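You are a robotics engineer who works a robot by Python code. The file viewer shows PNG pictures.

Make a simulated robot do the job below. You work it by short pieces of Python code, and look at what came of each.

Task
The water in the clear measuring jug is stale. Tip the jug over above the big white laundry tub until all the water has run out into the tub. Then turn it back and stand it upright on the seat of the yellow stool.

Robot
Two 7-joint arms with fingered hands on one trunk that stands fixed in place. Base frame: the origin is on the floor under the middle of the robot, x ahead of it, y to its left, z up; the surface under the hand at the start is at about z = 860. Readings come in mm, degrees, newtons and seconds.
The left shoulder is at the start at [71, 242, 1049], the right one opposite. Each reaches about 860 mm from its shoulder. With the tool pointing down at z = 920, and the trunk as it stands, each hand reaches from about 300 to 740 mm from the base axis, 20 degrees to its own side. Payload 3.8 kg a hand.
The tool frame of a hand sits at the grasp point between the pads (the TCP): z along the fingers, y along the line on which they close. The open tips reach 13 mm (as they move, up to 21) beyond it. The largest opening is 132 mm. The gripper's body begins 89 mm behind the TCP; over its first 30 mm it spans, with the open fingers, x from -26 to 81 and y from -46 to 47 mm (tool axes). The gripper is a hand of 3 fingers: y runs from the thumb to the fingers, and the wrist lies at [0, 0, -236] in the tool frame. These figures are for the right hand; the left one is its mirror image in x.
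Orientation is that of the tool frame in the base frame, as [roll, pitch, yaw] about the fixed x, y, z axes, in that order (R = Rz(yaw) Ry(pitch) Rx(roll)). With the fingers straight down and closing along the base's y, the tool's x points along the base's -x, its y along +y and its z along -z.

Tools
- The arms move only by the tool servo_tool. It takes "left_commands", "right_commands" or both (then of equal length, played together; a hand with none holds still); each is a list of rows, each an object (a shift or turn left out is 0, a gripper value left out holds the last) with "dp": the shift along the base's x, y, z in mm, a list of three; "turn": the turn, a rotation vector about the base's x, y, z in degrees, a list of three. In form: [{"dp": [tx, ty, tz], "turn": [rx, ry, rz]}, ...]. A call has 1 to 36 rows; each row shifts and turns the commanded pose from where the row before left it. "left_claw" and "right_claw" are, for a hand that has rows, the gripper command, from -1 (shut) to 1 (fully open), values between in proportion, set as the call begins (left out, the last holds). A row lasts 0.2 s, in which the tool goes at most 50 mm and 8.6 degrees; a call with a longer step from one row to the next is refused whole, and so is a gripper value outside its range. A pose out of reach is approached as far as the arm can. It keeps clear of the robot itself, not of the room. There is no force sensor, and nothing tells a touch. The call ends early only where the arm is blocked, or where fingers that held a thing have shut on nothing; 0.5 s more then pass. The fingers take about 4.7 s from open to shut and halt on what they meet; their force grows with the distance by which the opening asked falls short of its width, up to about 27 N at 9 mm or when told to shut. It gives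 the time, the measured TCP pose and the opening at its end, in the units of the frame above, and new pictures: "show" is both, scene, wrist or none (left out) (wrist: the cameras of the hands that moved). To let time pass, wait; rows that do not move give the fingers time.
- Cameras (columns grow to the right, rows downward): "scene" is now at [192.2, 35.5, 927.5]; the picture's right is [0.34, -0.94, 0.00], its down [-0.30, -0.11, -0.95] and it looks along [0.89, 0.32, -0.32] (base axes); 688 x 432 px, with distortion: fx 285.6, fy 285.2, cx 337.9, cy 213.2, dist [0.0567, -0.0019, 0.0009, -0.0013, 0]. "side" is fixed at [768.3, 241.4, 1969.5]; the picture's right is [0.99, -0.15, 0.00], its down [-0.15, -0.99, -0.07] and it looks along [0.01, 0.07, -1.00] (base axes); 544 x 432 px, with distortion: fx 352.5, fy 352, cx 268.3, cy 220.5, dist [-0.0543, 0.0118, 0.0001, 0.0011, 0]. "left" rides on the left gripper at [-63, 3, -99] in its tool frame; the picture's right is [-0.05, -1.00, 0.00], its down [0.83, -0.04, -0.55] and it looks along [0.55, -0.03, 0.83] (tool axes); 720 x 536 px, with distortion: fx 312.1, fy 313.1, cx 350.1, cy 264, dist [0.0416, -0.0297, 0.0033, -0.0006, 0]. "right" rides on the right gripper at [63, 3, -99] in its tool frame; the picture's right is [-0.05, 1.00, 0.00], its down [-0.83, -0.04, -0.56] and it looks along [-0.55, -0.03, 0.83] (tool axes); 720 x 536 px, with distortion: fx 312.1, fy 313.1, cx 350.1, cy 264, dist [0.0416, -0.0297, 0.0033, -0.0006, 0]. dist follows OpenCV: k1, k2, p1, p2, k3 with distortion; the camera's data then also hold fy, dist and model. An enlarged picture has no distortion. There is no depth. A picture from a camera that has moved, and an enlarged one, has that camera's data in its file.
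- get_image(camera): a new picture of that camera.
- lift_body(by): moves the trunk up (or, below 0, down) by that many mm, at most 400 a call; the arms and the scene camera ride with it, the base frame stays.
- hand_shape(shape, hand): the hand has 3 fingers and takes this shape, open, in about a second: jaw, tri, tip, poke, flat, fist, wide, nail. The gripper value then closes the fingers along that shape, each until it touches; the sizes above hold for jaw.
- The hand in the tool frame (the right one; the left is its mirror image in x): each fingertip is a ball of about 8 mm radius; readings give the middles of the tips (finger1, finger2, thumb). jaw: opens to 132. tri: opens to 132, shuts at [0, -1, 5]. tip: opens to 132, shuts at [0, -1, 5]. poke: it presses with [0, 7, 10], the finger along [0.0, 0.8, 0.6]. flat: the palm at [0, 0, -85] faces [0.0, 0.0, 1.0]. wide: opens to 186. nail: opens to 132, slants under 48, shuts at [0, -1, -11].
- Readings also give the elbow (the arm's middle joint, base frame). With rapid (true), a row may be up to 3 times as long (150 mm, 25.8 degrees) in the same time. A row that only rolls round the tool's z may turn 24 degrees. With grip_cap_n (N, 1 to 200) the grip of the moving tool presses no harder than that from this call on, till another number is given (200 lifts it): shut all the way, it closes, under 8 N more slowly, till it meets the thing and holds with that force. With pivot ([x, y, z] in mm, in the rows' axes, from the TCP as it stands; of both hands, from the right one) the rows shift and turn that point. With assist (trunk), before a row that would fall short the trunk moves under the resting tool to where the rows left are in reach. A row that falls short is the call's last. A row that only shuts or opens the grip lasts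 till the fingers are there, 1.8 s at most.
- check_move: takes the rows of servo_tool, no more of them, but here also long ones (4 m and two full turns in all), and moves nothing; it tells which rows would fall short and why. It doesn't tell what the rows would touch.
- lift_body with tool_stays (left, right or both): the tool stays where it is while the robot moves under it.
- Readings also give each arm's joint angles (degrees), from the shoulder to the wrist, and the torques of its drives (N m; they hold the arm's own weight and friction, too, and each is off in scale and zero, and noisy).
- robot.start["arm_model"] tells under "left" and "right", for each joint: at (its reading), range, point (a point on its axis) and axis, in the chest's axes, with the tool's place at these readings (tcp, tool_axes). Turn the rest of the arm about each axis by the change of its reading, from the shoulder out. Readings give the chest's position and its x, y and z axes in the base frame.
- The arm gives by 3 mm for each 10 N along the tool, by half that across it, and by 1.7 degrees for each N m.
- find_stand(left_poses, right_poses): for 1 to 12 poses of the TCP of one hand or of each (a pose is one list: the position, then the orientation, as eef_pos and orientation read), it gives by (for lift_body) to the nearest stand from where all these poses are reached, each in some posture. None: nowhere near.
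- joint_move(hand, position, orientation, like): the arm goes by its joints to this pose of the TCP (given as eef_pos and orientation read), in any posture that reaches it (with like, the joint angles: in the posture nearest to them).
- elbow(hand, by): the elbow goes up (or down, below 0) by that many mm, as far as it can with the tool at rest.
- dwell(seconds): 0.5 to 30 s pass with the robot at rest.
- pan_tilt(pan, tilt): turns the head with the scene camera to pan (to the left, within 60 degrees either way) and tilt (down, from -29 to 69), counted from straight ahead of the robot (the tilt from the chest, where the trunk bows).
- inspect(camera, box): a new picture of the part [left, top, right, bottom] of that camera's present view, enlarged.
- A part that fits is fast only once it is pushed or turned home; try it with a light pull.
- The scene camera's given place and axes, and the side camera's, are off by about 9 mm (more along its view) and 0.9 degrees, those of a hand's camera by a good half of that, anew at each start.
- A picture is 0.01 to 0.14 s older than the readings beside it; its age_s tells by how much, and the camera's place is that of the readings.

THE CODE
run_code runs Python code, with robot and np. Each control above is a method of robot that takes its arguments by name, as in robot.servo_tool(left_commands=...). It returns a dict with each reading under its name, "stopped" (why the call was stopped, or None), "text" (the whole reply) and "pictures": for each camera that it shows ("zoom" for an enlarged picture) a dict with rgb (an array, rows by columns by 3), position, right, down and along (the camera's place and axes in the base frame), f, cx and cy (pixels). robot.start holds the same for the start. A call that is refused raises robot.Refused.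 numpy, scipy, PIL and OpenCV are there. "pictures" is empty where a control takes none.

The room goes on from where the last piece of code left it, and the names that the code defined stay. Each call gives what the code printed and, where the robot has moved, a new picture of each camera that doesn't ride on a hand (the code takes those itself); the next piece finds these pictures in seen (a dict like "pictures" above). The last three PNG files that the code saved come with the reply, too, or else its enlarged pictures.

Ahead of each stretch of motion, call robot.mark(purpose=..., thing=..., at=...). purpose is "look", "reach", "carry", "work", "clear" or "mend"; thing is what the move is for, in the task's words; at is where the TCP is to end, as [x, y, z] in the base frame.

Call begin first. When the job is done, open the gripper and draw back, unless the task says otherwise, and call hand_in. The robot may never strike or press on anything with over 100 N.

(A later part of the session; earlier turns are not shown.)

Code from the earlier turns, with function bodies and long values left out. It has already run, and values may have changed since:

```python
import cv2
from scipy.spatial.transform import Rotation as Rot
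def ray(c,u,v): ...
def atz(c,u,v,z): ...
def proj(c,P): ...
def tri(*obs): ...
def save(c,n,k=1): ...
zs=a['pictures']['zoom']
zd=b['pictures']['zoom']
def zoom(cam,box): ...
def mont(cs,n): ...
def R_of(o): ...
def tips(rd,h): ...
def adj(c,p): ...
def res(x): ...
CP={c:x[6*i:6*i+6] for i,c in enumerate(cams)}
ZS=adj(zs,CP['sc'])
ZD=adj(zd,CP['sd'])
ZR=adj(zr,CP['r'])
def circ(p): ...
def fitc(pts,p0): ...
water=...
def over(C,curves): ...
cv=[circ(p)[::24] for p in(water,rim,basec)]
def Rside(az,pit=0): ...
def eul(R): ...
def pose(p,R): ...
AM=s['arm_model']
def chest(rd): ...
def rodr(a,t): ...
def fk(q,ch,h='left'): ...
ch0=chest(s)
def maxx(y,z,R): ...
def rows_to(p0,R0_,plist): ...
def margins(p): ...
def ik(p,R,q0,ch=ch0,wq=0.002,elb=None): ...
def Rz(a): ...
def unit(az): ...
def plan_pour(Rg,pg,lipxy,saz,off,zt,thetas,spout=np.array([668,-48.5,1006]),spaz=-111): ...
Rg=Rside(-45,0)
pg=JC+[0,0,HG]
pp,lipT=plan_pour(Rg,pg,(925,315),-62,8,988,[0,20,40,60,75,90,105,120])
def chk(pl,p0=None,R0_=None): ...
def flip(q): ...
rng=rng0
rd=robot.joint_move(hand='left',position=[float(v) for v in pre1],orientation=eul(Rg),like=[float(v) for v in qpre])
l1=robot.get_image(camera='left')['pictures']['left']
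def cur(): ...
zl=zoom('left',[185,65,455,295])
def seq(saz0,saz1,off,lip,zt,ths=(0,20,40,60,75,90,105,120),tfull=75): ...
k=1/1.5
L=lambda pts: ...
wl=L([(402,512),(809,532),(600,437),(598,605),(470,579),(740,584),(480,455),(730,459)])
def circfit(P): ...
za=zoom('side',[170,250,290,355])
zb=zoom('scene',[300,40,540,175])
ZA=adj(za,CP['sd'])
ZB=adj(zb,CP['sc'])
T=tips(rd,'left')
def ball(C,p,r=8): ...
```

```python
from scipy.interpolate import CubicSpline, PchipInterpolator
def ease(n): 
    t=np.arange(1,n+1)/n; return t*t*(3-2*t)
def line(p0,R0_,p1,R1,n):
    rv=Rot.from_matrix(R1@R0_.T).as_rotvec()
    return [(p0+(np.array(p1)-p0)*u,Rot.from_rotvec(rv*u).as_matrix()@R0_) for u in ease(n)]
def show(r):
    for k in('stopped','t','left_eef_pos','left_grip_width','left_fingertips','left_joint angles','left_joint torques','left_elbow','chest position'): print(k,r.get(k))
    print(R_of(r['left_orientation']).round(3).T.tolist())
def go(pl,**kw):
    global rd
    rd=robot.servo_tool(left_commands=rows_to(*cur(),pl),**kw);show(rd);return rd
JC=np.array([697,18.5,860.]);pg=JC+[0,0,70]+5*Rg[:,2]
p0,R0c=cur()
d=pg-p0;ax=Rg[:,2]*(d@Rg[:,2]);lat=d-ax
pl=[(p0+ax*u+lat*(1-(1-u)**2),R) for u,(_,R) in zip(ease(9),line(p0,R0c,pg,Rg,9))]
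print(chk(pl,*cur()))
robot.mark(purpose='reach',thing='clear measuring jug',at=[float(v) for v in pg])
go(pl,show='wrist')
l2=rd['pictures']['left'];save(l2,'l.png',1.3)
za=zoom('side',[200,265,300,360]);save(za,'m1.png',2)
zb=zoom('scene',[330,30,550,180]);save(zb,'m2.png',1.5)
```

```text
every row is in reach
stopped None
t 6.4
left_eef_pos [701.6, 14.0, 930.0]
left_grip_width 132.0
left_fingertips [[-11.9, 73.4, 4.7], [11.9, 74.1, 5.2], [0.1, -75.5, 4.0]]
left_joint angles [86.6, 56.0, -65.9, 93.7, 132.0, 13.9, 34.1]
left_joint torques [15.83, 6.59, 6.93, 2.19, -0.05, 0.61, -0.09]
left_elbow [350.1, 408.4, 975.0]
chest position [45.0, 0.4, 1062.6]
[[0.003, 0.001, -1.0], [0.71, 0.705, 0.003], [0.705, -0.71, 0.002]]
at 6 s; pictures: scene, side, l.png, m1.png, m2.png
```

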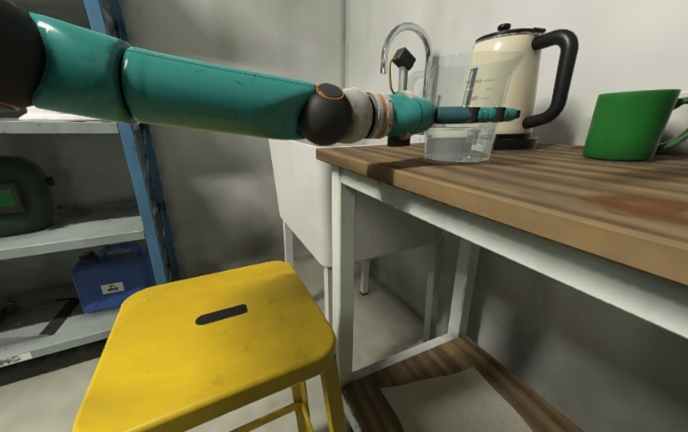

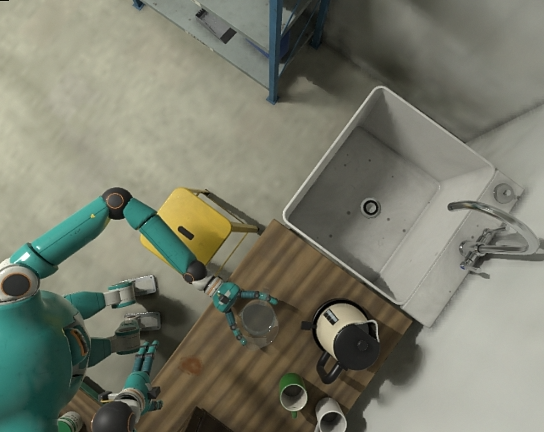

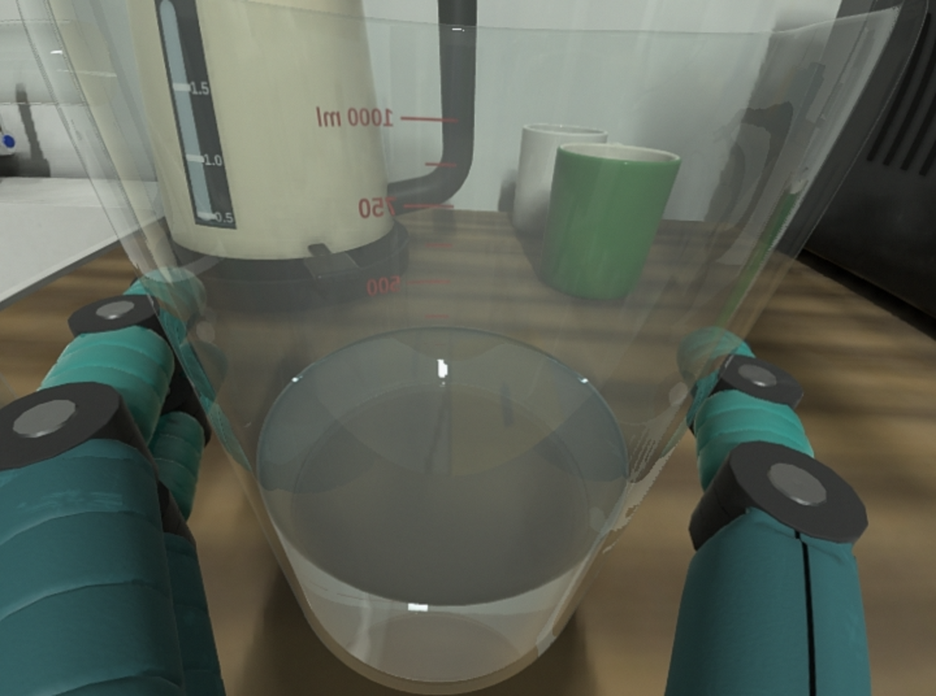

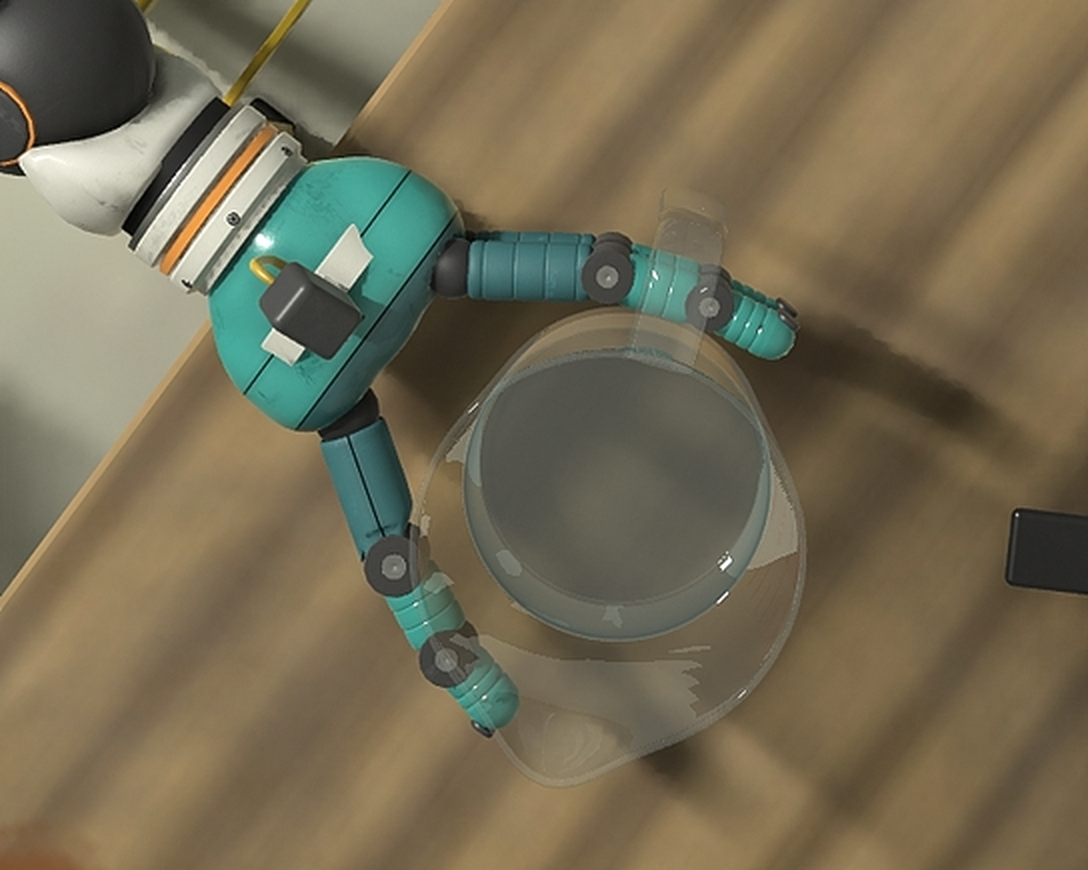

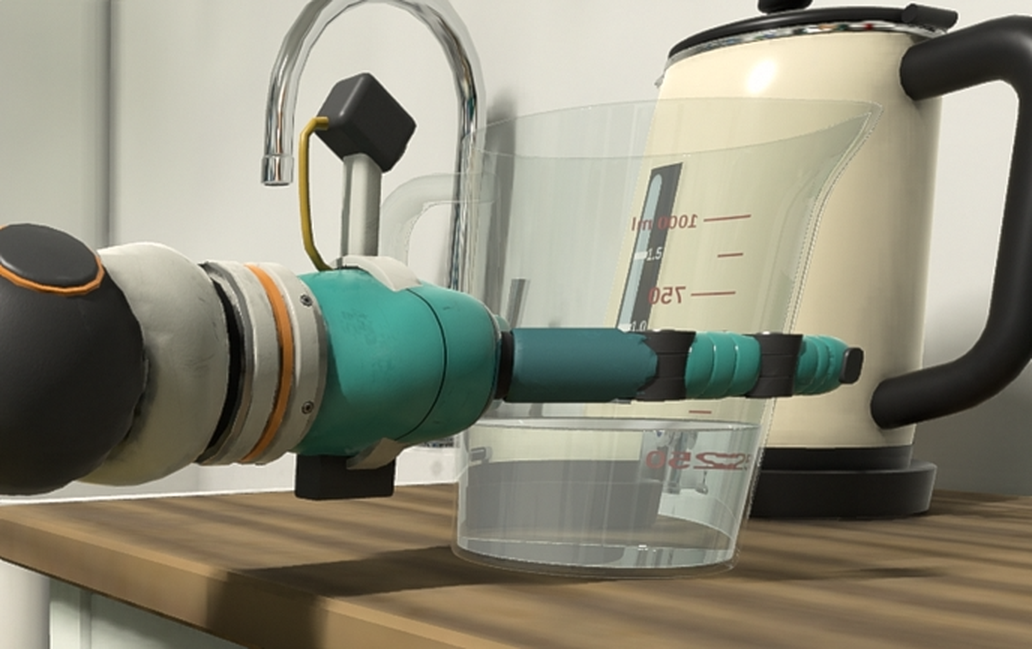

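```python
zd2=zoom('side',[215,275,305,365]);zs2=zoom('scene',[380,20,560,180])
big=lambda c,k:{'rgb':cv2.resize(c['rgb'],None,fx=k,fy=k,interpolation=cv2.INTER_CUBIC)}
mont([big(zd,1.6),big(zd2,1.6)],'m1.png');mont([zs,zs2],'m2.png')
```

```text
m1.png 0 (696, 870, 3)
m1.png 870 (696, 870, 3)
m2.png 0 (433, 688, 3)
m2.png 688 (433, 688, 3)
at 6 s; pictures: m1.png, m2.png
```

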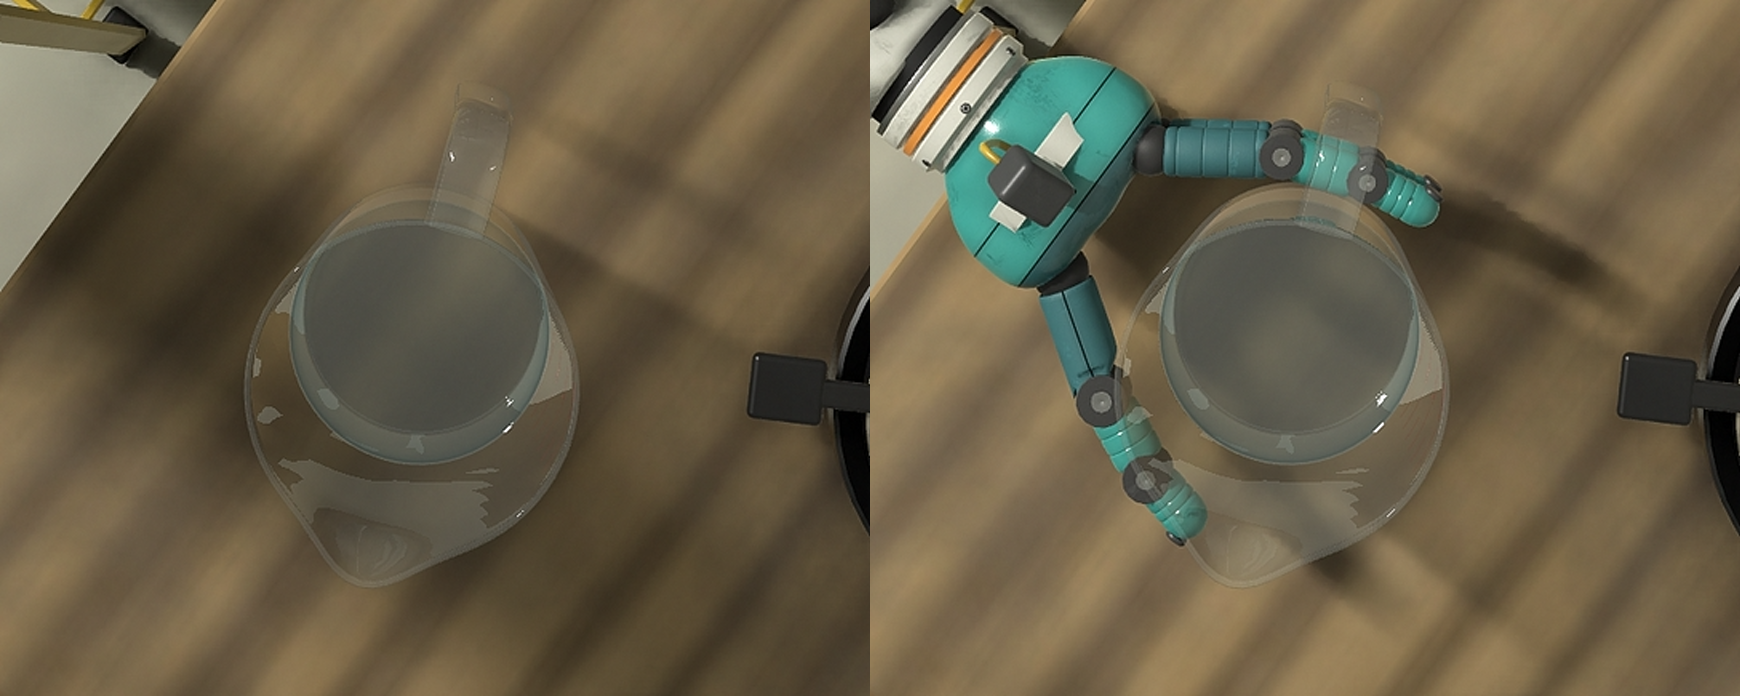

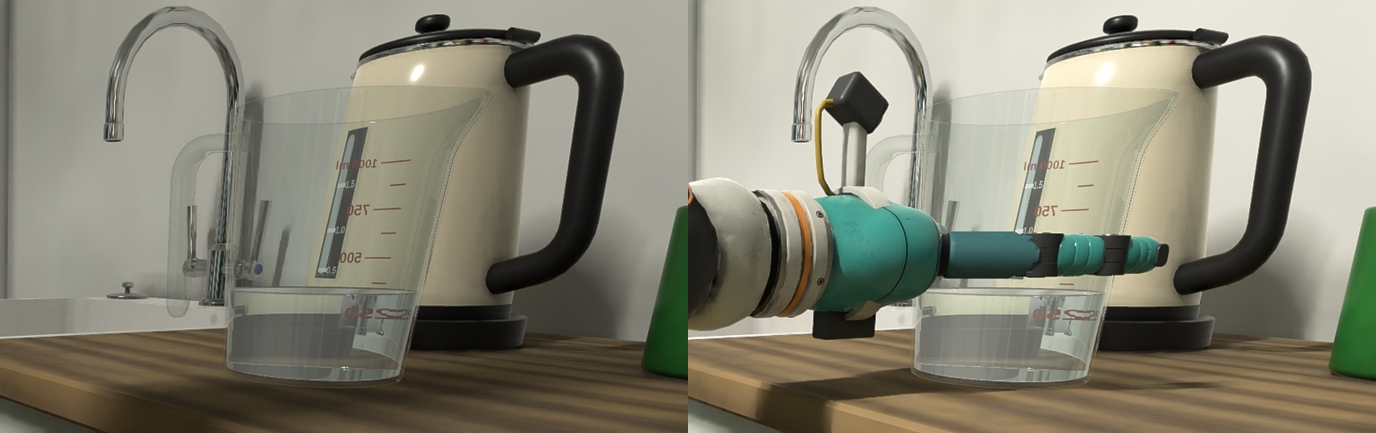

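```python
rd=robot.servo_tool(left_commands=[{'dp':[0,0,0]}],left_claw=-1,show='wrist');show(rd);print(rd['text'])
l3=rd['pictures']['left'];save(l3,'l.png',1.3)
za=zoom('side',[200,265,300,360]);save(za,'m1.png',2)
zb=zoom('scene',[330,30,550,180]);save(zb,'m2.png',1.5)
```

```text
stopped None
t 8.3
left_eef_pos [701.3, 14.0, 929.8]
left_grip_width 104.3
left_fingertips [[-11.4, 60.2, 5.5], [12.5, 58.6, 4.7], [0.4, -62.1, 4.9]]
left_joint angles [86.5, 56.0, -65.8, 93.7, 131.9, 13.7, 34.1]
left_joint torques [15.39, 6.61, 7.46, 1.95, -0.2, 0.49, -0.08]
left_elbow [346.3, 409.4, 978.1]
chest position [45.0, 0.4, 1062.6]
[[0.002, 0.001, -1.0], [0.71, 0.705, 0.002], [0.705, -0.71, 0.0]]
t: 8.3
left_eef_pos: [701.3, 14.0, 929.8]
left_orientation: [75.5, 89.9, 30.3]
left_grip_width: 104.3
left_shape: jaw
left_fingertips: [[-11.4, 60.2, 5.5], [12.5, 58.6, 4.7], [0.4, -62.1, 4.9]]
left_joint angles: [86.5, 56.0, -65.8, 93.7, 131.9, 13.7, 34.1]
left_joint torques: [15.39, 6.61, 7.46, 1.95, -0.2, 0.49, -0.08]
left_elbow: [346.3, 409.4, 978.1]
right_eef_pos: [435.4, -45.5, 1097.4]
right_orientation: [-180.0, -0.1, 179.9]
right_grip_width: 131.6
right_shape: jaw
right_fingertips: [[12.4, 74.7, 5.4], [-11.9, 74.0, 5.3], [0.2, -74.8, 3.9]]
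right_joint angles: [135.8, 48.9, -59.6, 92.6, 115.1, -112.6, -7.5]
right_joint torques: [14.49, 2.95, 5.14, -2.35, 0.0, 0.05, -0.03]
right_elbow: [376.5, -306.4, 1209.4]
left joints allow a turn about the tool's z of: [260.0, -180.0]
trunk travel left (down, up): [-362.0, 119.0]
chest position: [45.0, 0.4, 1062.6]
chest axes: [[0.8831, 0.0, -0.4691], [0.0, 1.0, 0.0], [0.4691, 0.0, 0.8831]]
head pan, tilt: [19.7, 18.8]
at 8 s; pictures: scene, side, l.png, m1.png, m2.png
```

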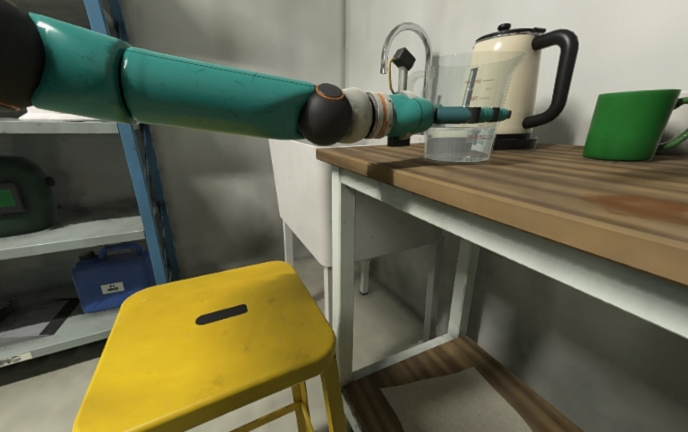

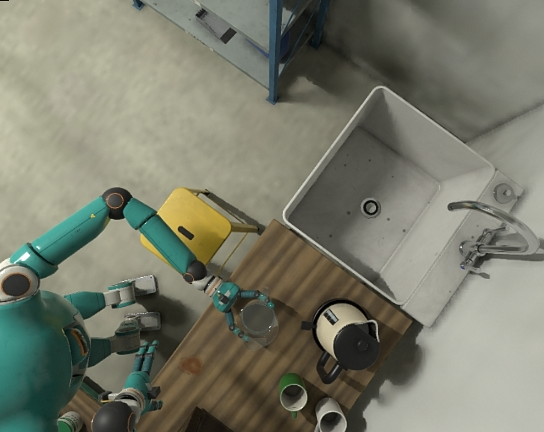

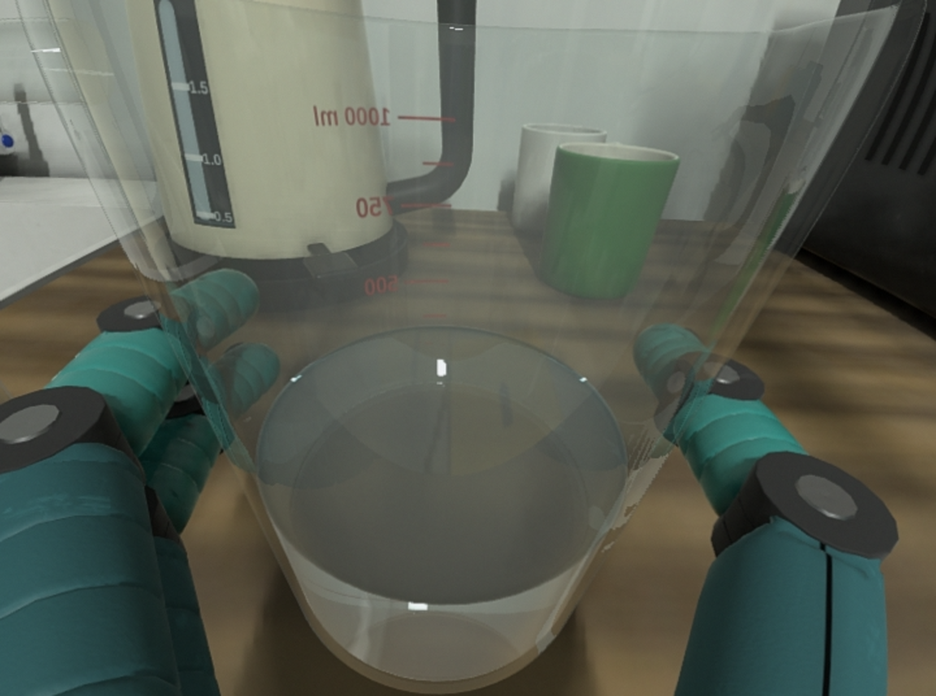

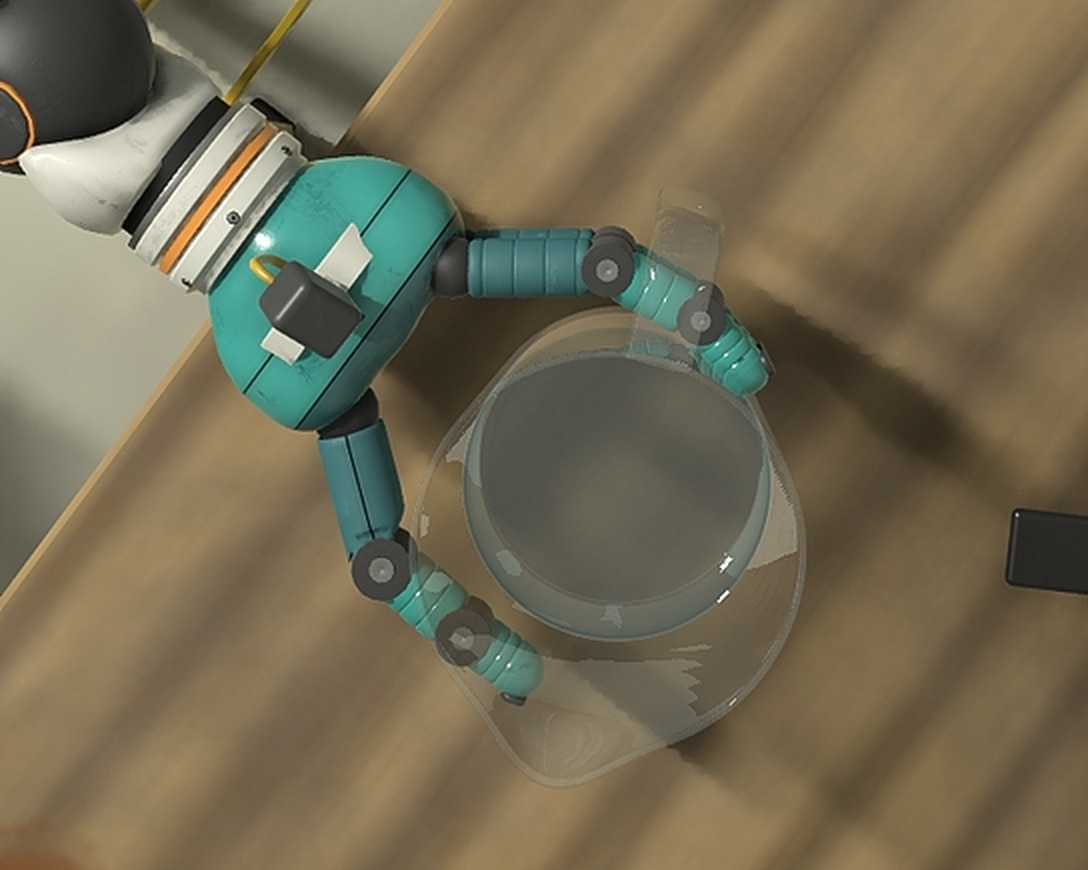

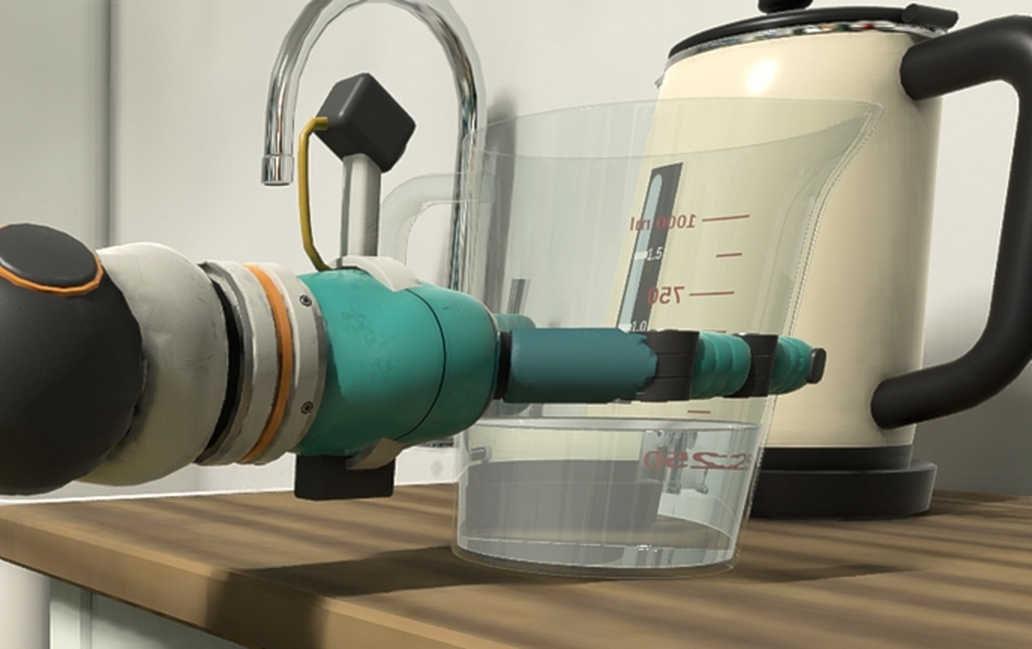

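```python
pG,RG=cur()
SP=np.array([670,-47,1004.5])
def carry(pm,azm,pend,Rend,n=20,um=0.6):
    aze=np.degrees(np.arctan2(Rend[1,2],Rend[0,2]))
    us=[0,0.13,um,1]
    P=PchipInterpolator(us,np.array([pG,pG+[3,10,42],pm,pend]));A=PchipInterpolator(us,[-45,-45,azm,aze])
    t=np.arange(1,n+1)/n;u=0.35*t+0.65*ease(n)
    return [(P(v),Rside(float(A(v)))) for v in u]
pp,lipT=plan_pour(Rg,pG,(925,318),-62,8,988,[0,30,60,90,105,118],spout=SP)
q=[86,30,0,47,-40,-30,150]
for p,R in pp:
    q,e=ik(p,R,q);print(p.round(),(p+R@lipT).round(),margins(p+R@lipT),q.round(),round(e,1))
for pm,azm in [((800,260,1000),-35),((800,260,988),-35),((810,270,988),-35),((800,280,988),-38),((810,270,1005),-35),((815,280,1000),-33),((820,290,988),-32),((790,250,988),-35),((790,250,988),-25),((830,300,995),-28),((805,250,995),-40)]:
    c_=carry(np.array(pm,float),azm,*pp[0])
    ext=max(np.linalg.norm(p-236*R[:,2]-[80,242,1049]) for p,R in c_)
    print(pm,azm,round(ext),chk(c_+pp[1:],*cur())[:170])
```

```text
[876. 406. 988.] [ 910.  347. 1063.] (41, 97) [ 79.  43. -12.  57. -11. -25. 141.] 0.0
[876. 406. 988.] [ 923.  322. 1018.] (68, 88) [ 85.  51. -28.  58.   3. -35. 115.] 0.0
[877. 404. 988.] [925. 318. 966.] (73, 87) [ 92.  52. -40.  55.  10. -44.  90.] 0.0
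[888. 383. 988.] [925. 318. 919.] (73, 87) [102.  45. -51.  44.   9. -50.  67.] 0.0
[894. 371. 988.] [922. 324. 902.] (66, 89) [106.  40. -56.  34.   7. -51.  57.] 0.0
[894. 371. 988.] [912. 343. 892.] (46, 95) [108.  36. -59.  27.   6. -51.  47.] 0.0
(800, 260, 1000) -35 580 left hand would fall short: row 21, 22, 23, 24, 25 (row 21: joint 5 at its end (1 is at the shoulder); short by 1.0 mm and 30.0 degrees; another posture of the arm reache
(800, 260, 988) -35 580 left hand would fall short: row 21, 22, 23, 24, 25 (row 21: joint 5 at its end (1 is at the shoulder); short by 1.0 mm and 30.0 degrees; another posture of the arm reache
(810, 270, 988) -35 580 left hand would fall short: row 21, 22, 23, 24, 25 (row 21: joint 5 at its end (1 is at the shoulder); short by 2.0 mm and 26.0 degrees; another posture of the arm reache
(800, 280, 988) -38 580 left hand would fall short: row 21, 22, 23, 24, 25 (row 21: joint 5 at its end (1 is at the shoulder); short by 1.0 mm and 30.0 degrees; another posture of the arm reache
(810, 270, 1005) -35 580 left hand would fall short: row 21, 22, 23, 24, 25 (row 21: joint 5 at its end (1 is at the shoulder); short by 1.0 mm and 30.0 degrees; another posture of the arm reache
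(815, 280, 1000) -33 580 left hand would fall short: row 21, 22, 23, 24, 25 (row 21: joint 5 at its end (1 is at the shoulder); short by 1.0 mm and 30.0 degrees; another posture of the arm reache
(820, 290, 988) -32 580 left hand would fall short: row 21, 22, 23, 24, 25 (row 21: joint 5 at its end (1 is at the shoulder); short by 2.0 mm and 26.0 degrees; another posture of the arm reache
(790, 250, 988) -35 580 left hand would fall short: row 21, 22, 23, 24, 25 (row 21: joint 5 at its end (1 is at the shoulder); short by 1.0 mm and 30.0 degrees; another posture of the arm reache
(790, 250, 988) -25 580 left hand would fall short: row 21, 22, 23, 24, 25 (row 21: joint 5 at its end (1 is at the shoulder); short by 1.0 mm and 30.0 degrees; another posture of the arm reache
(830, 300, 995) -28 580 left hand would fall short: row 21, 22, 23, 24, 25 (row 21: joint 5 at its end (1 is at the shoulder); short by 1.0 mm and 30.0 degrees; another posture of the arm reache
(805, 250, 995) -40 581 left hand would fall short: row 21, 22, 23, 24, 25 (row 21: joint 5 at its end (1 is at the shoulder); short by 1.0 mm and 30.0 degrees; another posture of the arm reache
at 8 s; pictures: scene, side
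```

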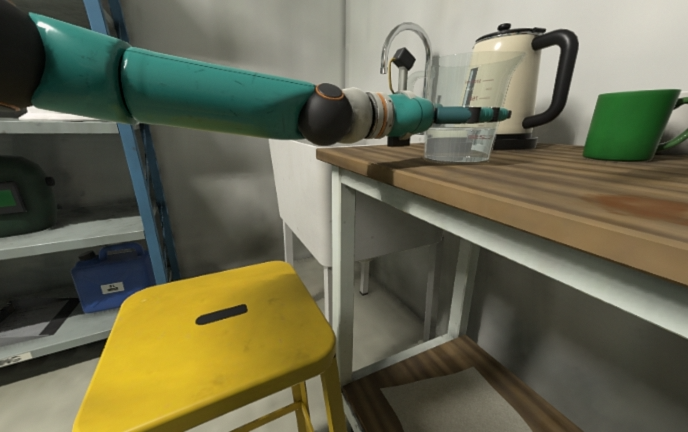

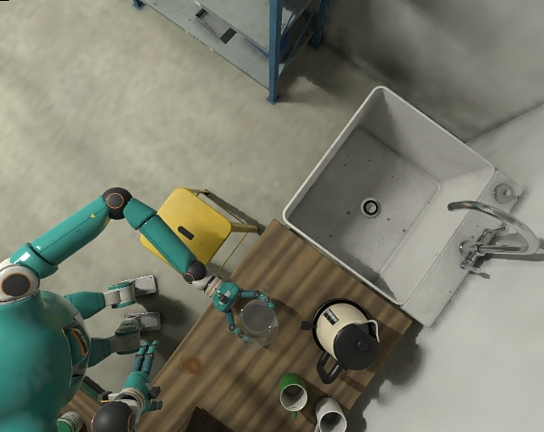

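```python
def jac(q):
    m=AM['left'];R=np.eye(3);t=np.zeros(3);A=[];Pp=[]
    for i in range(7):
        p=np.array(m['point'][i]);a=np.array(m['axis'][i]);a=a/np.linalg.norm(a)
        Pp.append(ch0[0]+ch0[1]@(R@p+t));A.append(ch0[1]@R@a)
        Ri=rodr(a,np.radians(q[i]-m['at'][i]));t=t+R@(p-Ri@p);R=R@Ri
    P=ch0[0]+ch0[1]@(R@np.array(m['tcp'])+t);Rt=ch0[1]@R@np.array(m['tool_axes']).T
    J=np.array([np.r_[np.cross(a,P-p)/1000,a] for a,p in zip(A,Pp)]).T
    return P,Rt,J,Pp[3]
def sim(q,pl,lam=0.03,it=15):
    q=np.array(q,float);out=[]
    for p,R in pl:
        for _ in range(it):
            P,Rt,J,el=jac(q);e=np.r_[(p-P)/1000,Rot.from_matrix(R@Rt.T).as_rotvec()]
            q=np.clip(q+np.degrees(J.T@np.linalg.solve(J@J.T+lam**2*np.eye(6),e)),rng[:,0],rng[:,1])
        out.append((q.copy(),np.linalg.norm(e[:3])*1000,np.degrees(np.linalg.norm(e[3:])),el))
    return out
o=sim([67.5,85.3,-54,124.2,124.2,17.7,45.6],pl);print(o[-1][0].round(1),o[-1][3].round())
qG=rd['left_joint angles']
c_=carry(np.array((800,260,1000.)),-35,*pp[0])
for (p,R),(q,e1,e2,el) in zip(c_,sim(qG,c_)): print(p.round(),q.round(),round(e1,1),round(e2,1),el.round())
```

```text
[ 86.8  56.3 -66.3  94.1 132.3  14.4  34.1] [349. 413. 979.]
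[701.  14. 938.] [ 88.  57. -67.  95. 134.  15.  34.] 0.0 0.0 [352. 413. 987.]
[702.  16. 951.] [ 90.  58. -69.  95. 136.  15.  33.] 0.0 0.0 [353. 416. 998.]
[703.  20. 964.] [ 92.  60. -70.  96. 138.  15.  33.] 0.0 0.0 [ 353.  419. 1010.]
[705.  25. 973.] [ 93.  61. -70.  96. 139.  14.  33.] 0.0 0.0 [ 352.  422. 1017.]
[709.  37. 978.] [ 93.  62. -68.  96. 138.  12.  34.] 0.0 0.0 [ 348.  428. 1018.]
[717.  58. 984.] [ 91.  63. -65.  95. 137.   9.  36.] 0.0 0.0 [ 341.  437. 1015.]
[729.  89. 989.] [ 87.  64. -58.  92. 134.   4.  37.] 0.0 0.0 [ 331.  446. 1005.]
[744. 126. 993.] [ 81.  64. -49.  88. 131.  -3.  37.] 0.0 0.0 [321. 453. 990.]
[760. 168. 996.] [ 77.  63. -41.  83. 131. -10.  34.] 0.0 0.0 [314. 455. 976.]
[777. 208. 999.] [ 75.  62. -35.  77. 131. -16.  30.] 0.0 0.0 [312. 454. 968.]
[ 793.  244. 1000.] [ 75.  61. -31.  71. 132. -20.  27.] 0.0 0.0 [313. 452. 965.]
[ 806.  273. 1000.] [ 76.  60. -29.  67. 133. -21.  25.] 0.0 0.0 [316. 449. 966.]
[ 818.  299. 1000.] [ 76.  61. -30.  64. 132. -19.  26.] 0.0 0.0 [317. 450. 970.]
[830. 322. 999.] [ 78.  62. -34.  64. 130. -12.  30.] 0.0 0.0 [317. 453. 978.]
[841. 343. 997.] [ 82.  65. -45.  64. 129.  -2.  37.] 0.0 0.0 [319. 458. 998.]
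[850. 361. 996.] [ 91.  69. -64.  65. 137.  10.  42.] 0.0 0.0 [ 326.  457. 1031.]
[859. 377. 994.] [ 98.  68. -76.  64. 148.  19.  38.] 0.0 0.0 [ 335.  448. 1051.]
[866. 390. 991.] [101.  67. -82.  62. 157.  25.  33.] 0.0 0.0 [ 345.  437. 1057.]
[871. 400. 990.] [103.  64. -85.  60. 162.  30.  30.] 0.0 0.0 [ 353.  426. 1058.]
[876. 406. 988.] [103.  62. -85.  58. 164.  33.  27.] 4.0 1.8 [ 360.  417. 1056.]
at 8 s; pictures: none, as the robot has not moved
```

```python
def carry(pm,azm,pit,pend,Rend,n=20,um=0.6):
    aze=np.degrees(np.arctan2(Rend[1,2],Rend[0,2]))
    us=[0,0.13,um,1]
    P=PchipInterpolator(us,np.array([pG,pG+[3,10,38],pm,pend]));A=PchipInterpolator(us,[-45,-45,azm,aze]);B=PchipInterpolator([0,0.13,0.7,1],[0,0,pit,0])
    t=np.arange(1,n+1)/n;u=0.35*t+0.65*ease(n)
    return [(P(v),Rside(float(A(v)),float(B(v)))) for v in u]
import itertools
for pm,azm,pit in itertools.product([(800,260,990),(800,260,1020),(770,270,1010)],[-30,-22,-15],[0,4,7]):
    c_=carry(np.array(pm,float),azm,pit,*pp[0])
    r_=[]
    for lam in (0.02,0.08):
        o=sim(qG,c_,lam,8);Q=np.array([v[0] for v in o]);r_.append((Q[-1,4:].round().tolist(),round(np.abs(np.diff(Q,axis=0)).max())))
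    print(pm,azm,pit,r_,chk(c_+pp[1:],*cur())[:40])
```

```text
(800, 260, 990) -30 0 [([164.0, 32.0, 26.0], 14), ([164.0, 32.0, 23.0], 12)] left hand would fall short: row 21, 22, 
(800, 260, 990) -30 4 [([164.0, 33.0, 32.0], 13), ([164.0, 33.0, 29.0], 11)] left hand would fall short: row 20, 21, 
(800, 260, 990) -30 7 [([164.0, 34.0, 37.0], 12), ([164.0, 33.0, 34.0], 10)] every row is in reach
(800, 260, 990) -22 0 [([164.0, 32.0, 24.0], 5), ([164.0, 32.0, 23.0], 5)] left hand would fall short: row 21, 22, 
(800, 260, 990) -22 4 [([164.0, 33.0, 29.0], 4), ([164.0, 33.0, 28.0], 4)] left hand would fall short: row 21, 22, 
(800, 260, 990) -22 7 [([164.0, 33.0, 33.0], 4), ([164.0, 33.0, 33.0], 4)] left hand would fall short: row 19, 20, 
(800, 260, 990) -15 0 [([164.0, 32.0, 24.0], 4), ([164.0, 32.0, 24.0], 4)] left hand would fall short: row 21, 22, 
(800, 260, 990) -15 4 [([164.0, 33.0, 30.0], 4), ([164.0, 33.0, 30.0], 4)] left hand would fall short: row 18, 19, 
(800, 260, 990) -15 7 [([164.0, 34.0, 41.0], 6), ([164.0, 34.0, 41.0], 5)] left hand would fall short: row 18, 19, 
(800, 260, 1020) -30 0 [([164.0, 33.0, 28.0], 12), ([164.0, 32.0, 26.0], 11)] every row is in reach
(800, 260, 1020) -30 4 [([164.0, 34.0, 35.0], 11), ([164.0, 33.0, 32.0], 10)] left hand would fall short: row 20, 21, 
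(800, 260, 1020) -30 7 [([164.0, 34.0, 39.0], 11), ([164.0, 34.0, 37.0], 9)] every row is in reach
(800, 260, 1020) -22 0 [([164.0, 32.0, 26.0], 4), ([164.0, 32.0, 26.0], 4)] left hand would fall short: row 21, 22, 
(800, 260, 1020) -22 4 [([164.0, 33.0, 31.0], 4), ([164.0, 33.0, 31.0], 4)] left hand would fall short: row 19, 20, 
(800, 260, 1020) -22 7 [([164.0, 34.0, 37.0], 5), ([164.0, 34.0, 37.0], 5)] left hand would fall short: row 19, 20, 
(800, 260, 1020) -15 0 [([164.0, 33.0, 26.0], 4), ([164.0, 32.0, 26.0], 4)] left hand would fall short: row 19, 21, 
(800, 260, 1020) -15 4 [([164.0, 34.0, 38.0], 4), ([164.0, 34.0, 38.0], 4)] left hand would fall short: row 18, 19, 
(800, 260, 1020) -15 7 [([164.0, 35.0, 49.0], 8), ([164.0, 35.0, 49.0], 7)] left hand would fall short: row 18, 19, 
(770, 270, 1010) -30 0 [([164.0, 32.0, 26.0], 12), ([164.0, 32.0, 24.0], 11)] left hand would fall short: row 21, 22, 
(770, 270, 1010) -30 4 [([164.0, 33.0, 32.0], 11), ([164.0, 33.0, 30.0], 9)] every row is in reach
(770, 270, 1010) -30 7 [([164.0, 34.0, 37.0], 10), ([164.0, 33.0, 35.0], 9)] every row is in reach
(770, 270, 1010) -22 0 [([164.0, 32.0, 24.0], 5), ([164.0, 32.0, 24.0], 5)] left hand would fall short: row 21, 22, 
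(770, 270, 1010) -22 4 [([164.0, 33.0, 29.0], 5), ([164.0, 33.0, 29.0], 5)] left hand would fall short: row 19, 20, 
(770, 270, 1010) -22 7 [([164.0, 34.0, 35.0], 5), ([164.0, 33.0, 35.0], 5)] left hand would fall short: row 19, 20, 
(770, 270, 1010) -15 0 [([164.0, 32.0, 25.0], 5), ([164.0, 32.0, 25.0], 5)] left hand would fall short: row 19, 21, 
(770, 270, 1010) -15 4 [([164.0, 34.0, 35.0], 5), ([164.0, 33.0, 35.0], 5)] left hand would fall short: row 18, 19, 
(770, 270, 1010) -15 7 [([164.0, 35.0, 46.0], 7), ([164.0, 35.0, 46.0], 7)] left hand would fall short: row 18, 19,
at 8 s; pictures: scene, side
```

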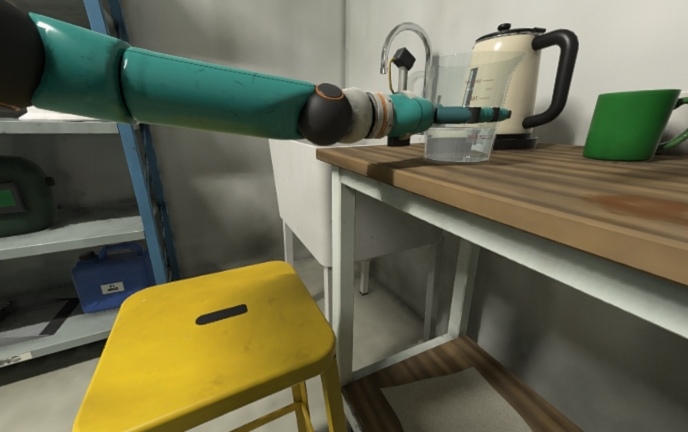

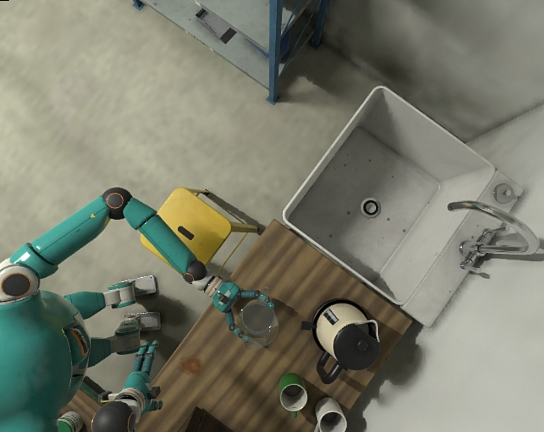

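```python
SH=np.array([80,242,1049.])
lipT=Rg.T@(SP-pG)
def pour_pose(t,saz0,saz1,off,ext,zt,ly,t0=15,t1=85):
    u=np.clip((t-t0)/(t1-t0),0,1);u=u*u*(3-2*u)
    sa=saz0+(saz1-saz0)*u
    f=lambda t:Rot.from_rotvec(np.radians(t)*unit(sa+90)).as_matrix()@Rz(sa+off+111)@Rg
    R=f(t);y=ly-(f(np.clip(t,40,100))@lipT)[1]
    w=np.array([0,y,zt])-236*R[:,2]
    wx=SH[0]+np.sqrt(ext**2-(w[1]-SH[1])**2-(w[2]-SH[2])**2)
    return np.array([wx+236*R[0,2],y,zt]),R
ths=np.arange(0,117,4)
for saz0,saz1,off,ext in itertools.product([-88,-98],[-68,-76],[0,8],[600,610]):
    P_=[pour_pose(t,saz0,saz1,off,ext,988,318) for t in ths]
    c_=carry(np.array((800,260,995.)),-35,0,*P_[0])
    o=sim(qG,c_+P_+P_[::-1],0.04,6);Q=np.array([v[0] for v in o])
    lips=[(p+R@lipT) for p,R in P_]
    print(saz0,saz1,off,ext,'up',Q[19,3:].round(),'end',Q[49,2:].round(),'minq6',np.abs(Q[19:,5]).min().round(),'err',round(max(v[1] for v in o),1),'lip',[margins(lips[i]) for i in (0,14,18,22,29)],chk(c_+P_[4::5],*cur())[:36])
```

```text
-88 -68 0 600 up [ 45. 135. -30.  13.] end [-90.  50.  36. -56.  54.] minq6 18.0 err 0.4 lip [(-19, 42), (51, 65), (58, 73), (53, 68), (18, 65)] every row is in reach
-88 -68 0 610 up [ 38. 135. -33.  10.] end [-91.  44.  38. -53.  53.] minq6 19.0 err 0.4 lip [(-11, 50), (58, 73), (66, 80), (60, 75), (25, 72)] every row is in reach
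-88 -68 8 600 up [ 45. 131. -18.  18.] end [-86.  49.  23. -51.  61.] minq6 0.0 err 12.4 lip [(6, 66), (67, 81), (73, 87), (68, 82), (35, 82)] every row is in reach
-88 -68 8 610 up [ 39. 131. -22.  14.] end [-87.  43.  24. -48.  59.] minq6 3.0 err 7.9 lip [(14, 74), (74, 88), (80, 94), (75, 89), (43, 89)] every row is in reach
-88 -76 0 600 up [ 45. 135. -30.  13.] end [-86.  49.  36. -47.  48.] minq6 21.0 err 0.1 lip [(-19, 42), (39, 54), (48, 63), (49, 63), (23, 71)] every row is in reach
-88 -76 0 610 up [ 38. 135. -33.  10.] end [-88.  43.  39. -44.  46.] minq6 22.0 err 0.2 lip [(-11, 50), (47, 62), (56, 70), (56, 70), (30, 78)] every row is in reach
-88 -76 8 600 up [ 45. 131. -18.  18.] end [-84.  49.  24. -41.  56.] minq6 1.0 err 17.0 lip [(6, 66), (57, 71), (64, 78), (64, 79), (40, 88)] every row is in reach
-88 -76 8 610 up [ 39. 131. -22.  14.] end [-85.  43.  26. -38.  55.] minq6 8.0 err 4.1 lip [(14, 74), (64, 79), (71, 86), (72, 86), (47, 95)] every row is in reach
-98 -68 0 600 up [ 44. 139. -44.   9.] end [-84.  50.  33. -57.  52.] minq6 22.0 err 0.2 lip [(-54, 8), (42, 57), (57, 72), (53, 68), (18, 65)] every row is in reach
-98 -68 0 610 up [ 38. 138. -47.   7.] end [-87.  44.  35. -54.  51.] minq6 22.0 err 0.4 lip [(-45, 16), (50, 65), (64, 79), (60, 75), (25, 72)] every row is in reach
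-98 -68 8 600 up [ 45. 136. -33.  12.] end [-75.  49.  18. -53.  56.] minq6 8.0 err 4.4 lip [(-25, 35), (60, 74), (72, 86), (68, 82), (35, 82)] every row is in reach
-98 -68 8 610 up [ 38. 135. -36.   9.] end [-80.  43.  21. -49.  56.] minq6 9.0 err 5.4 lip [(-17, 43), (67, 81), (79, 93), (75, 89), (43, 89)] every row is in reach
-98 -76 0 600 up [ 44. 139. -44.   9.] end [-81.  49.  34. -48.  46.] minq6 24.0 err 0.1 lip [(-54, 8), (30, 45), (47, 61), (49, 63), (23, 71)] every row is in reach
-98 -76 0 610 up [ 38. 138. -47.   7.] end [-84.  43.  37. -45.  44.] minq6 24.0 err 0.2 lip [(-45, 16), (37, 52), (54, 69), (56, 70), (30, 78)] every row is in reach
-98 -76 8 600 up [ 45. 136. -33.  12.] end [-75.  49.  20. -42.  52.] minq6 11.0 err 2.2 lip [(-25, 35), (48, 63), (63, 77), (64, 79), (40, 88)] every row is in reach
-98 -76 8 610 up [ 38. 135. -36.   9.] end [-79.  43.  23. -38.  51.] minq6 12.0 err 2.4 lip [(-17, 43), (56, 70), (70, 84), (72, 86), (47, 95)] every row is in reach
at 8 s; pictures: scene, side
```

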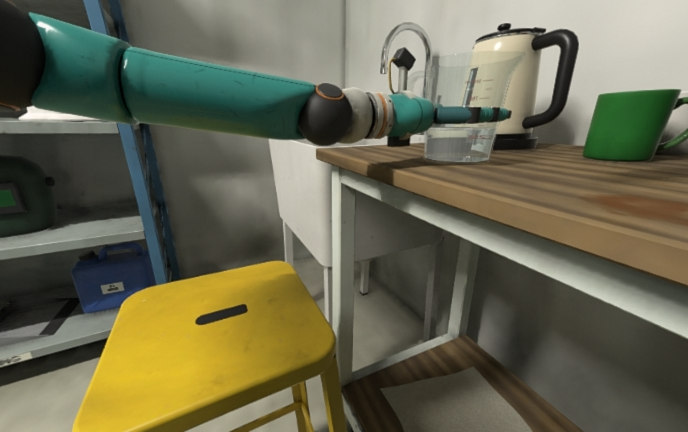

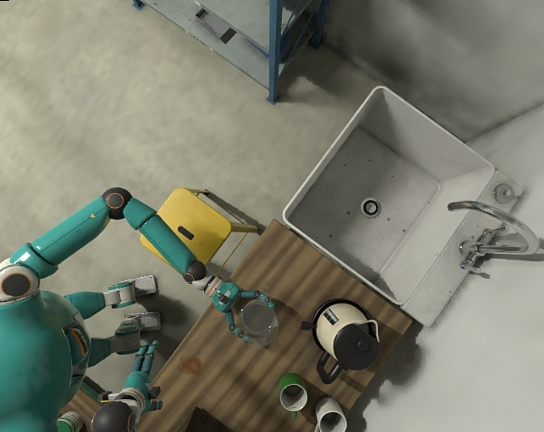

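```python
PP=lambda t:pour_pose(t,-85,-66,1,620,988,311,t0=10,t1=80)
P_=[PP(t) for t in ths]
c_=carry(np.array((795,255,992.)),-34,0,*P_[0],n=20)
o=sim(qG,c_+P_,0.04,8)
jT=Rg.T@(JC-pG)
tt=np.linspace(0,6.283,40)
hull=np.vstack([np.c_[JC[0]+r*np.cos(tt),JC[1]+r*np.sin(tt),z+0*tt] for r,z in((49,860),(60,1005))]+[SP])
hullT=(hull-pG)@Rg
for i,((p,R),(q,e1,e2,el)) in enumerate(zip(c_+P_,o)):
    if i%2==0: print(i,ths[i-20] if i>=20 else '',p.round(),q.round(),round(e1,1),(p+R@lipT).round(),margins(p+R@lipT),round((p+hullT@R.T)[:,2].min()))
print(chk(c_+P_[2::2],*cur()))
print(max(np.linalg.norm(r['dp']) for r in rows_to(*cur(),c_)))
```

```text
0  [701.  14. 938.] [ 88.  57. -67.  94. 134.  15.  34.] 0.0 [ 670.  -47. 1012.] (144, -352) 868
2  [703.  20. 961.] [ 92.  59. -69.  96. 138.  15.  33.] 0.0 [ 672.  -41. 1035.] (142, -347) 891
4  [709.  36. 973.] [ 92.  61. -68.  96. 138.  12.  34.] 0.0 [ 678.  -25. 1048.] (134, -331) 904
6  [727.  87. 982.] [ 87.  64. -60.  93. 134.   6.  37.] 0.0 [ 698.   25. 1057.] (115, -281) 913
8  [757. 163. 989.] [ 78.  64. -44.  85. 130.  -6.  35.] 0.0 [ 732.   99. 1064.] (87, -204) 919
10  [788. 239. 992.] [ 74.  61. -32.  74. 131. -16.  29.] 0.0 [ 768.  174. 1067.] (61, -126) 922
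12  [813. 295. 992.] [ 75.  59. -27.  64. 132. -21.  24.] 0.0 [ 798.  228. 1067.] (44, -66) 922
14  [836. 342. 991.] [ 77.  57. -24.  54. 132. -25.  19.] 0.0 [ 825.  274. 1066.] (32, -14) 922
16  [854. 379. 990.] [ 81.  55. -22.  44. 132. -27.  15.] 0.0 [ 849.  310. 1065.] (23, 28) 920
18  [868. 404. 989.] [ 85.  53. -20.  34. 132. -29.   9.] 0.0 [ 866.  335. 1063.] (18, 58) 919
20 0 [872. 411. 988.] [ 87.  52. -19.  30. 132. -30.   7.] 0.0 [ 872.  343. 1063.] (17, 67) 918
22 8 [873. 411. 988.] [ 89.  53. -23.  30. 129. -30.   7.] 0.0 [ 874.  333. 1052.] (25, 62) 912
24 16 [876. 411. 988.] [ 90.  54. -28.  31. 124. -29.   7.] 0.0 [ 878.  325. 1041.] (34, 59) 908
26 24 [883. 411. 988.] [ 93.  55. -34.  32. 119. -26.   9.] 0.0 [ 888.  319. 1028.] (45, 61) 905
28 32 [890. 411. 988.] [ 96.  55. -42.  32. 112. -22.  15.] 0.1 [ 900.  314. 1015.] (58, 66) 904
30 40 [897. 410. 988.] [100.  56. -54.  33. 101. -18.  28.] 0.3 [ 913.  311. 1001.] (69, 73) 905
32 48 [902. 410. 988.] [105.  56. -67.  33.  86. -17.  46.] 0.7 [924. 311. 987.] (77, 81) 907
34 56 [905. 408. 988.] [108.  55. -76.  34.  68. -20.  64.] 0.5 [931. 311. 973.] (82, 86) 910
36 64 [905. 404. 988.] [111.  53. -80.  35.  57. -25.  72.] 0.1 [935. 311. 959.] (84, 89) 916
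38 72 [903. 398. 988.] [113.  52. -83.  35.  51. -31.  73.] 0.0 [933. 311. 946.] (84, 88) 922
40 80 [900. 392. 988.] [114.  50. -86.  36.  48. -35.  71.] 0.0 [929. 311. 934.] (80, 84) 930
42 88 [896. 384. 988.] [116.  49. -88.  36.  46. -39.  68.] 0.0 [922. 311. 922.] (75, 80) 922
44 96 [893. 375. 988.] [117.  47. -91.  36.  45. -44.  64.] 0.0 [914. 311. 912.] (70, 74) 912
46 104 [888. 370. 988.] [118.  45. -93.  36.  43. -47.  60.] 0.0 [906. 316. 904.] (60, 72) 904
48 112 [884. 370. 988.] [119.  44. -96.  36.  42. -50.  56.] 0.0 [896. 327. 897.] (45, 73) 897
every row is in reach
43.15232407038118
at 8 s; pictures: scene, side
```

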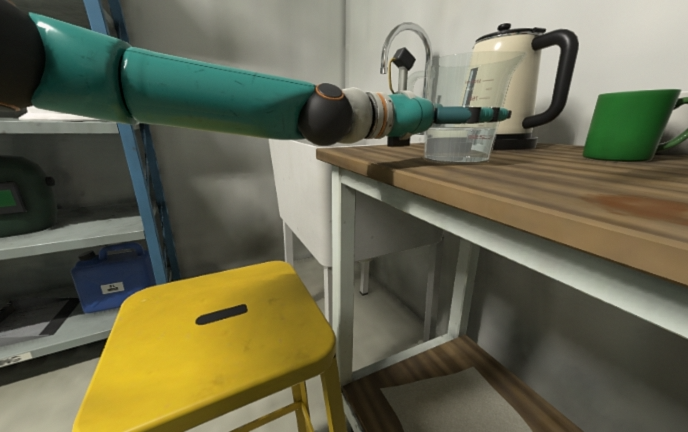

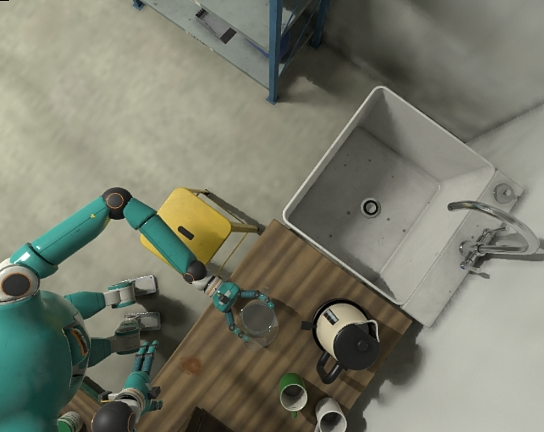

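```python
robot.mark(purpose='carry',thing='clear measuring jug, to the big white laundry tub',at=[float(v) for v in P_[0][0]])
go(c_,show='wrist')
l4=rd['pictures']['left'];save(l4,'l.png',1.3)
za=zoom('side',[235,130,385,270]);ZA=adj(za,CP['sd']);p,R=cur();save(over(ZA,[p+hullT@R.T]),'m1.png',2)
zb=zoom('scene',[220,50,420,180]);save(zb,'m2.png',1.5)
```

```text
stopped None
t 12.7
left_eef_pos [873.2, 412.6, 987.9]
left_grip_width 103.6
left_fingertips [[-11.4, 60.2, 5.5], [12.1, 57.5, 7.0], [-0.2, -62.5, 5.7]]
left_joint angles [87.2, 51.2, -17.6, 29.6, 130.6, -30.7, 7.3]
left_joint torques [21.51, 11.53, 4.29, 6.45, 0.98, 0.29, -0.12]
left_elbow [360.2, 400.4, 985.9]
chest position [45.3, 0.3, 1059.9]
[[0.005, -0.005, -1.0], [0.309, 0.951, -0.003], [0.951, -0.309, 0.006]]
at 13 s; pictures: scene, side, l.png, m1.png, m2.png
```

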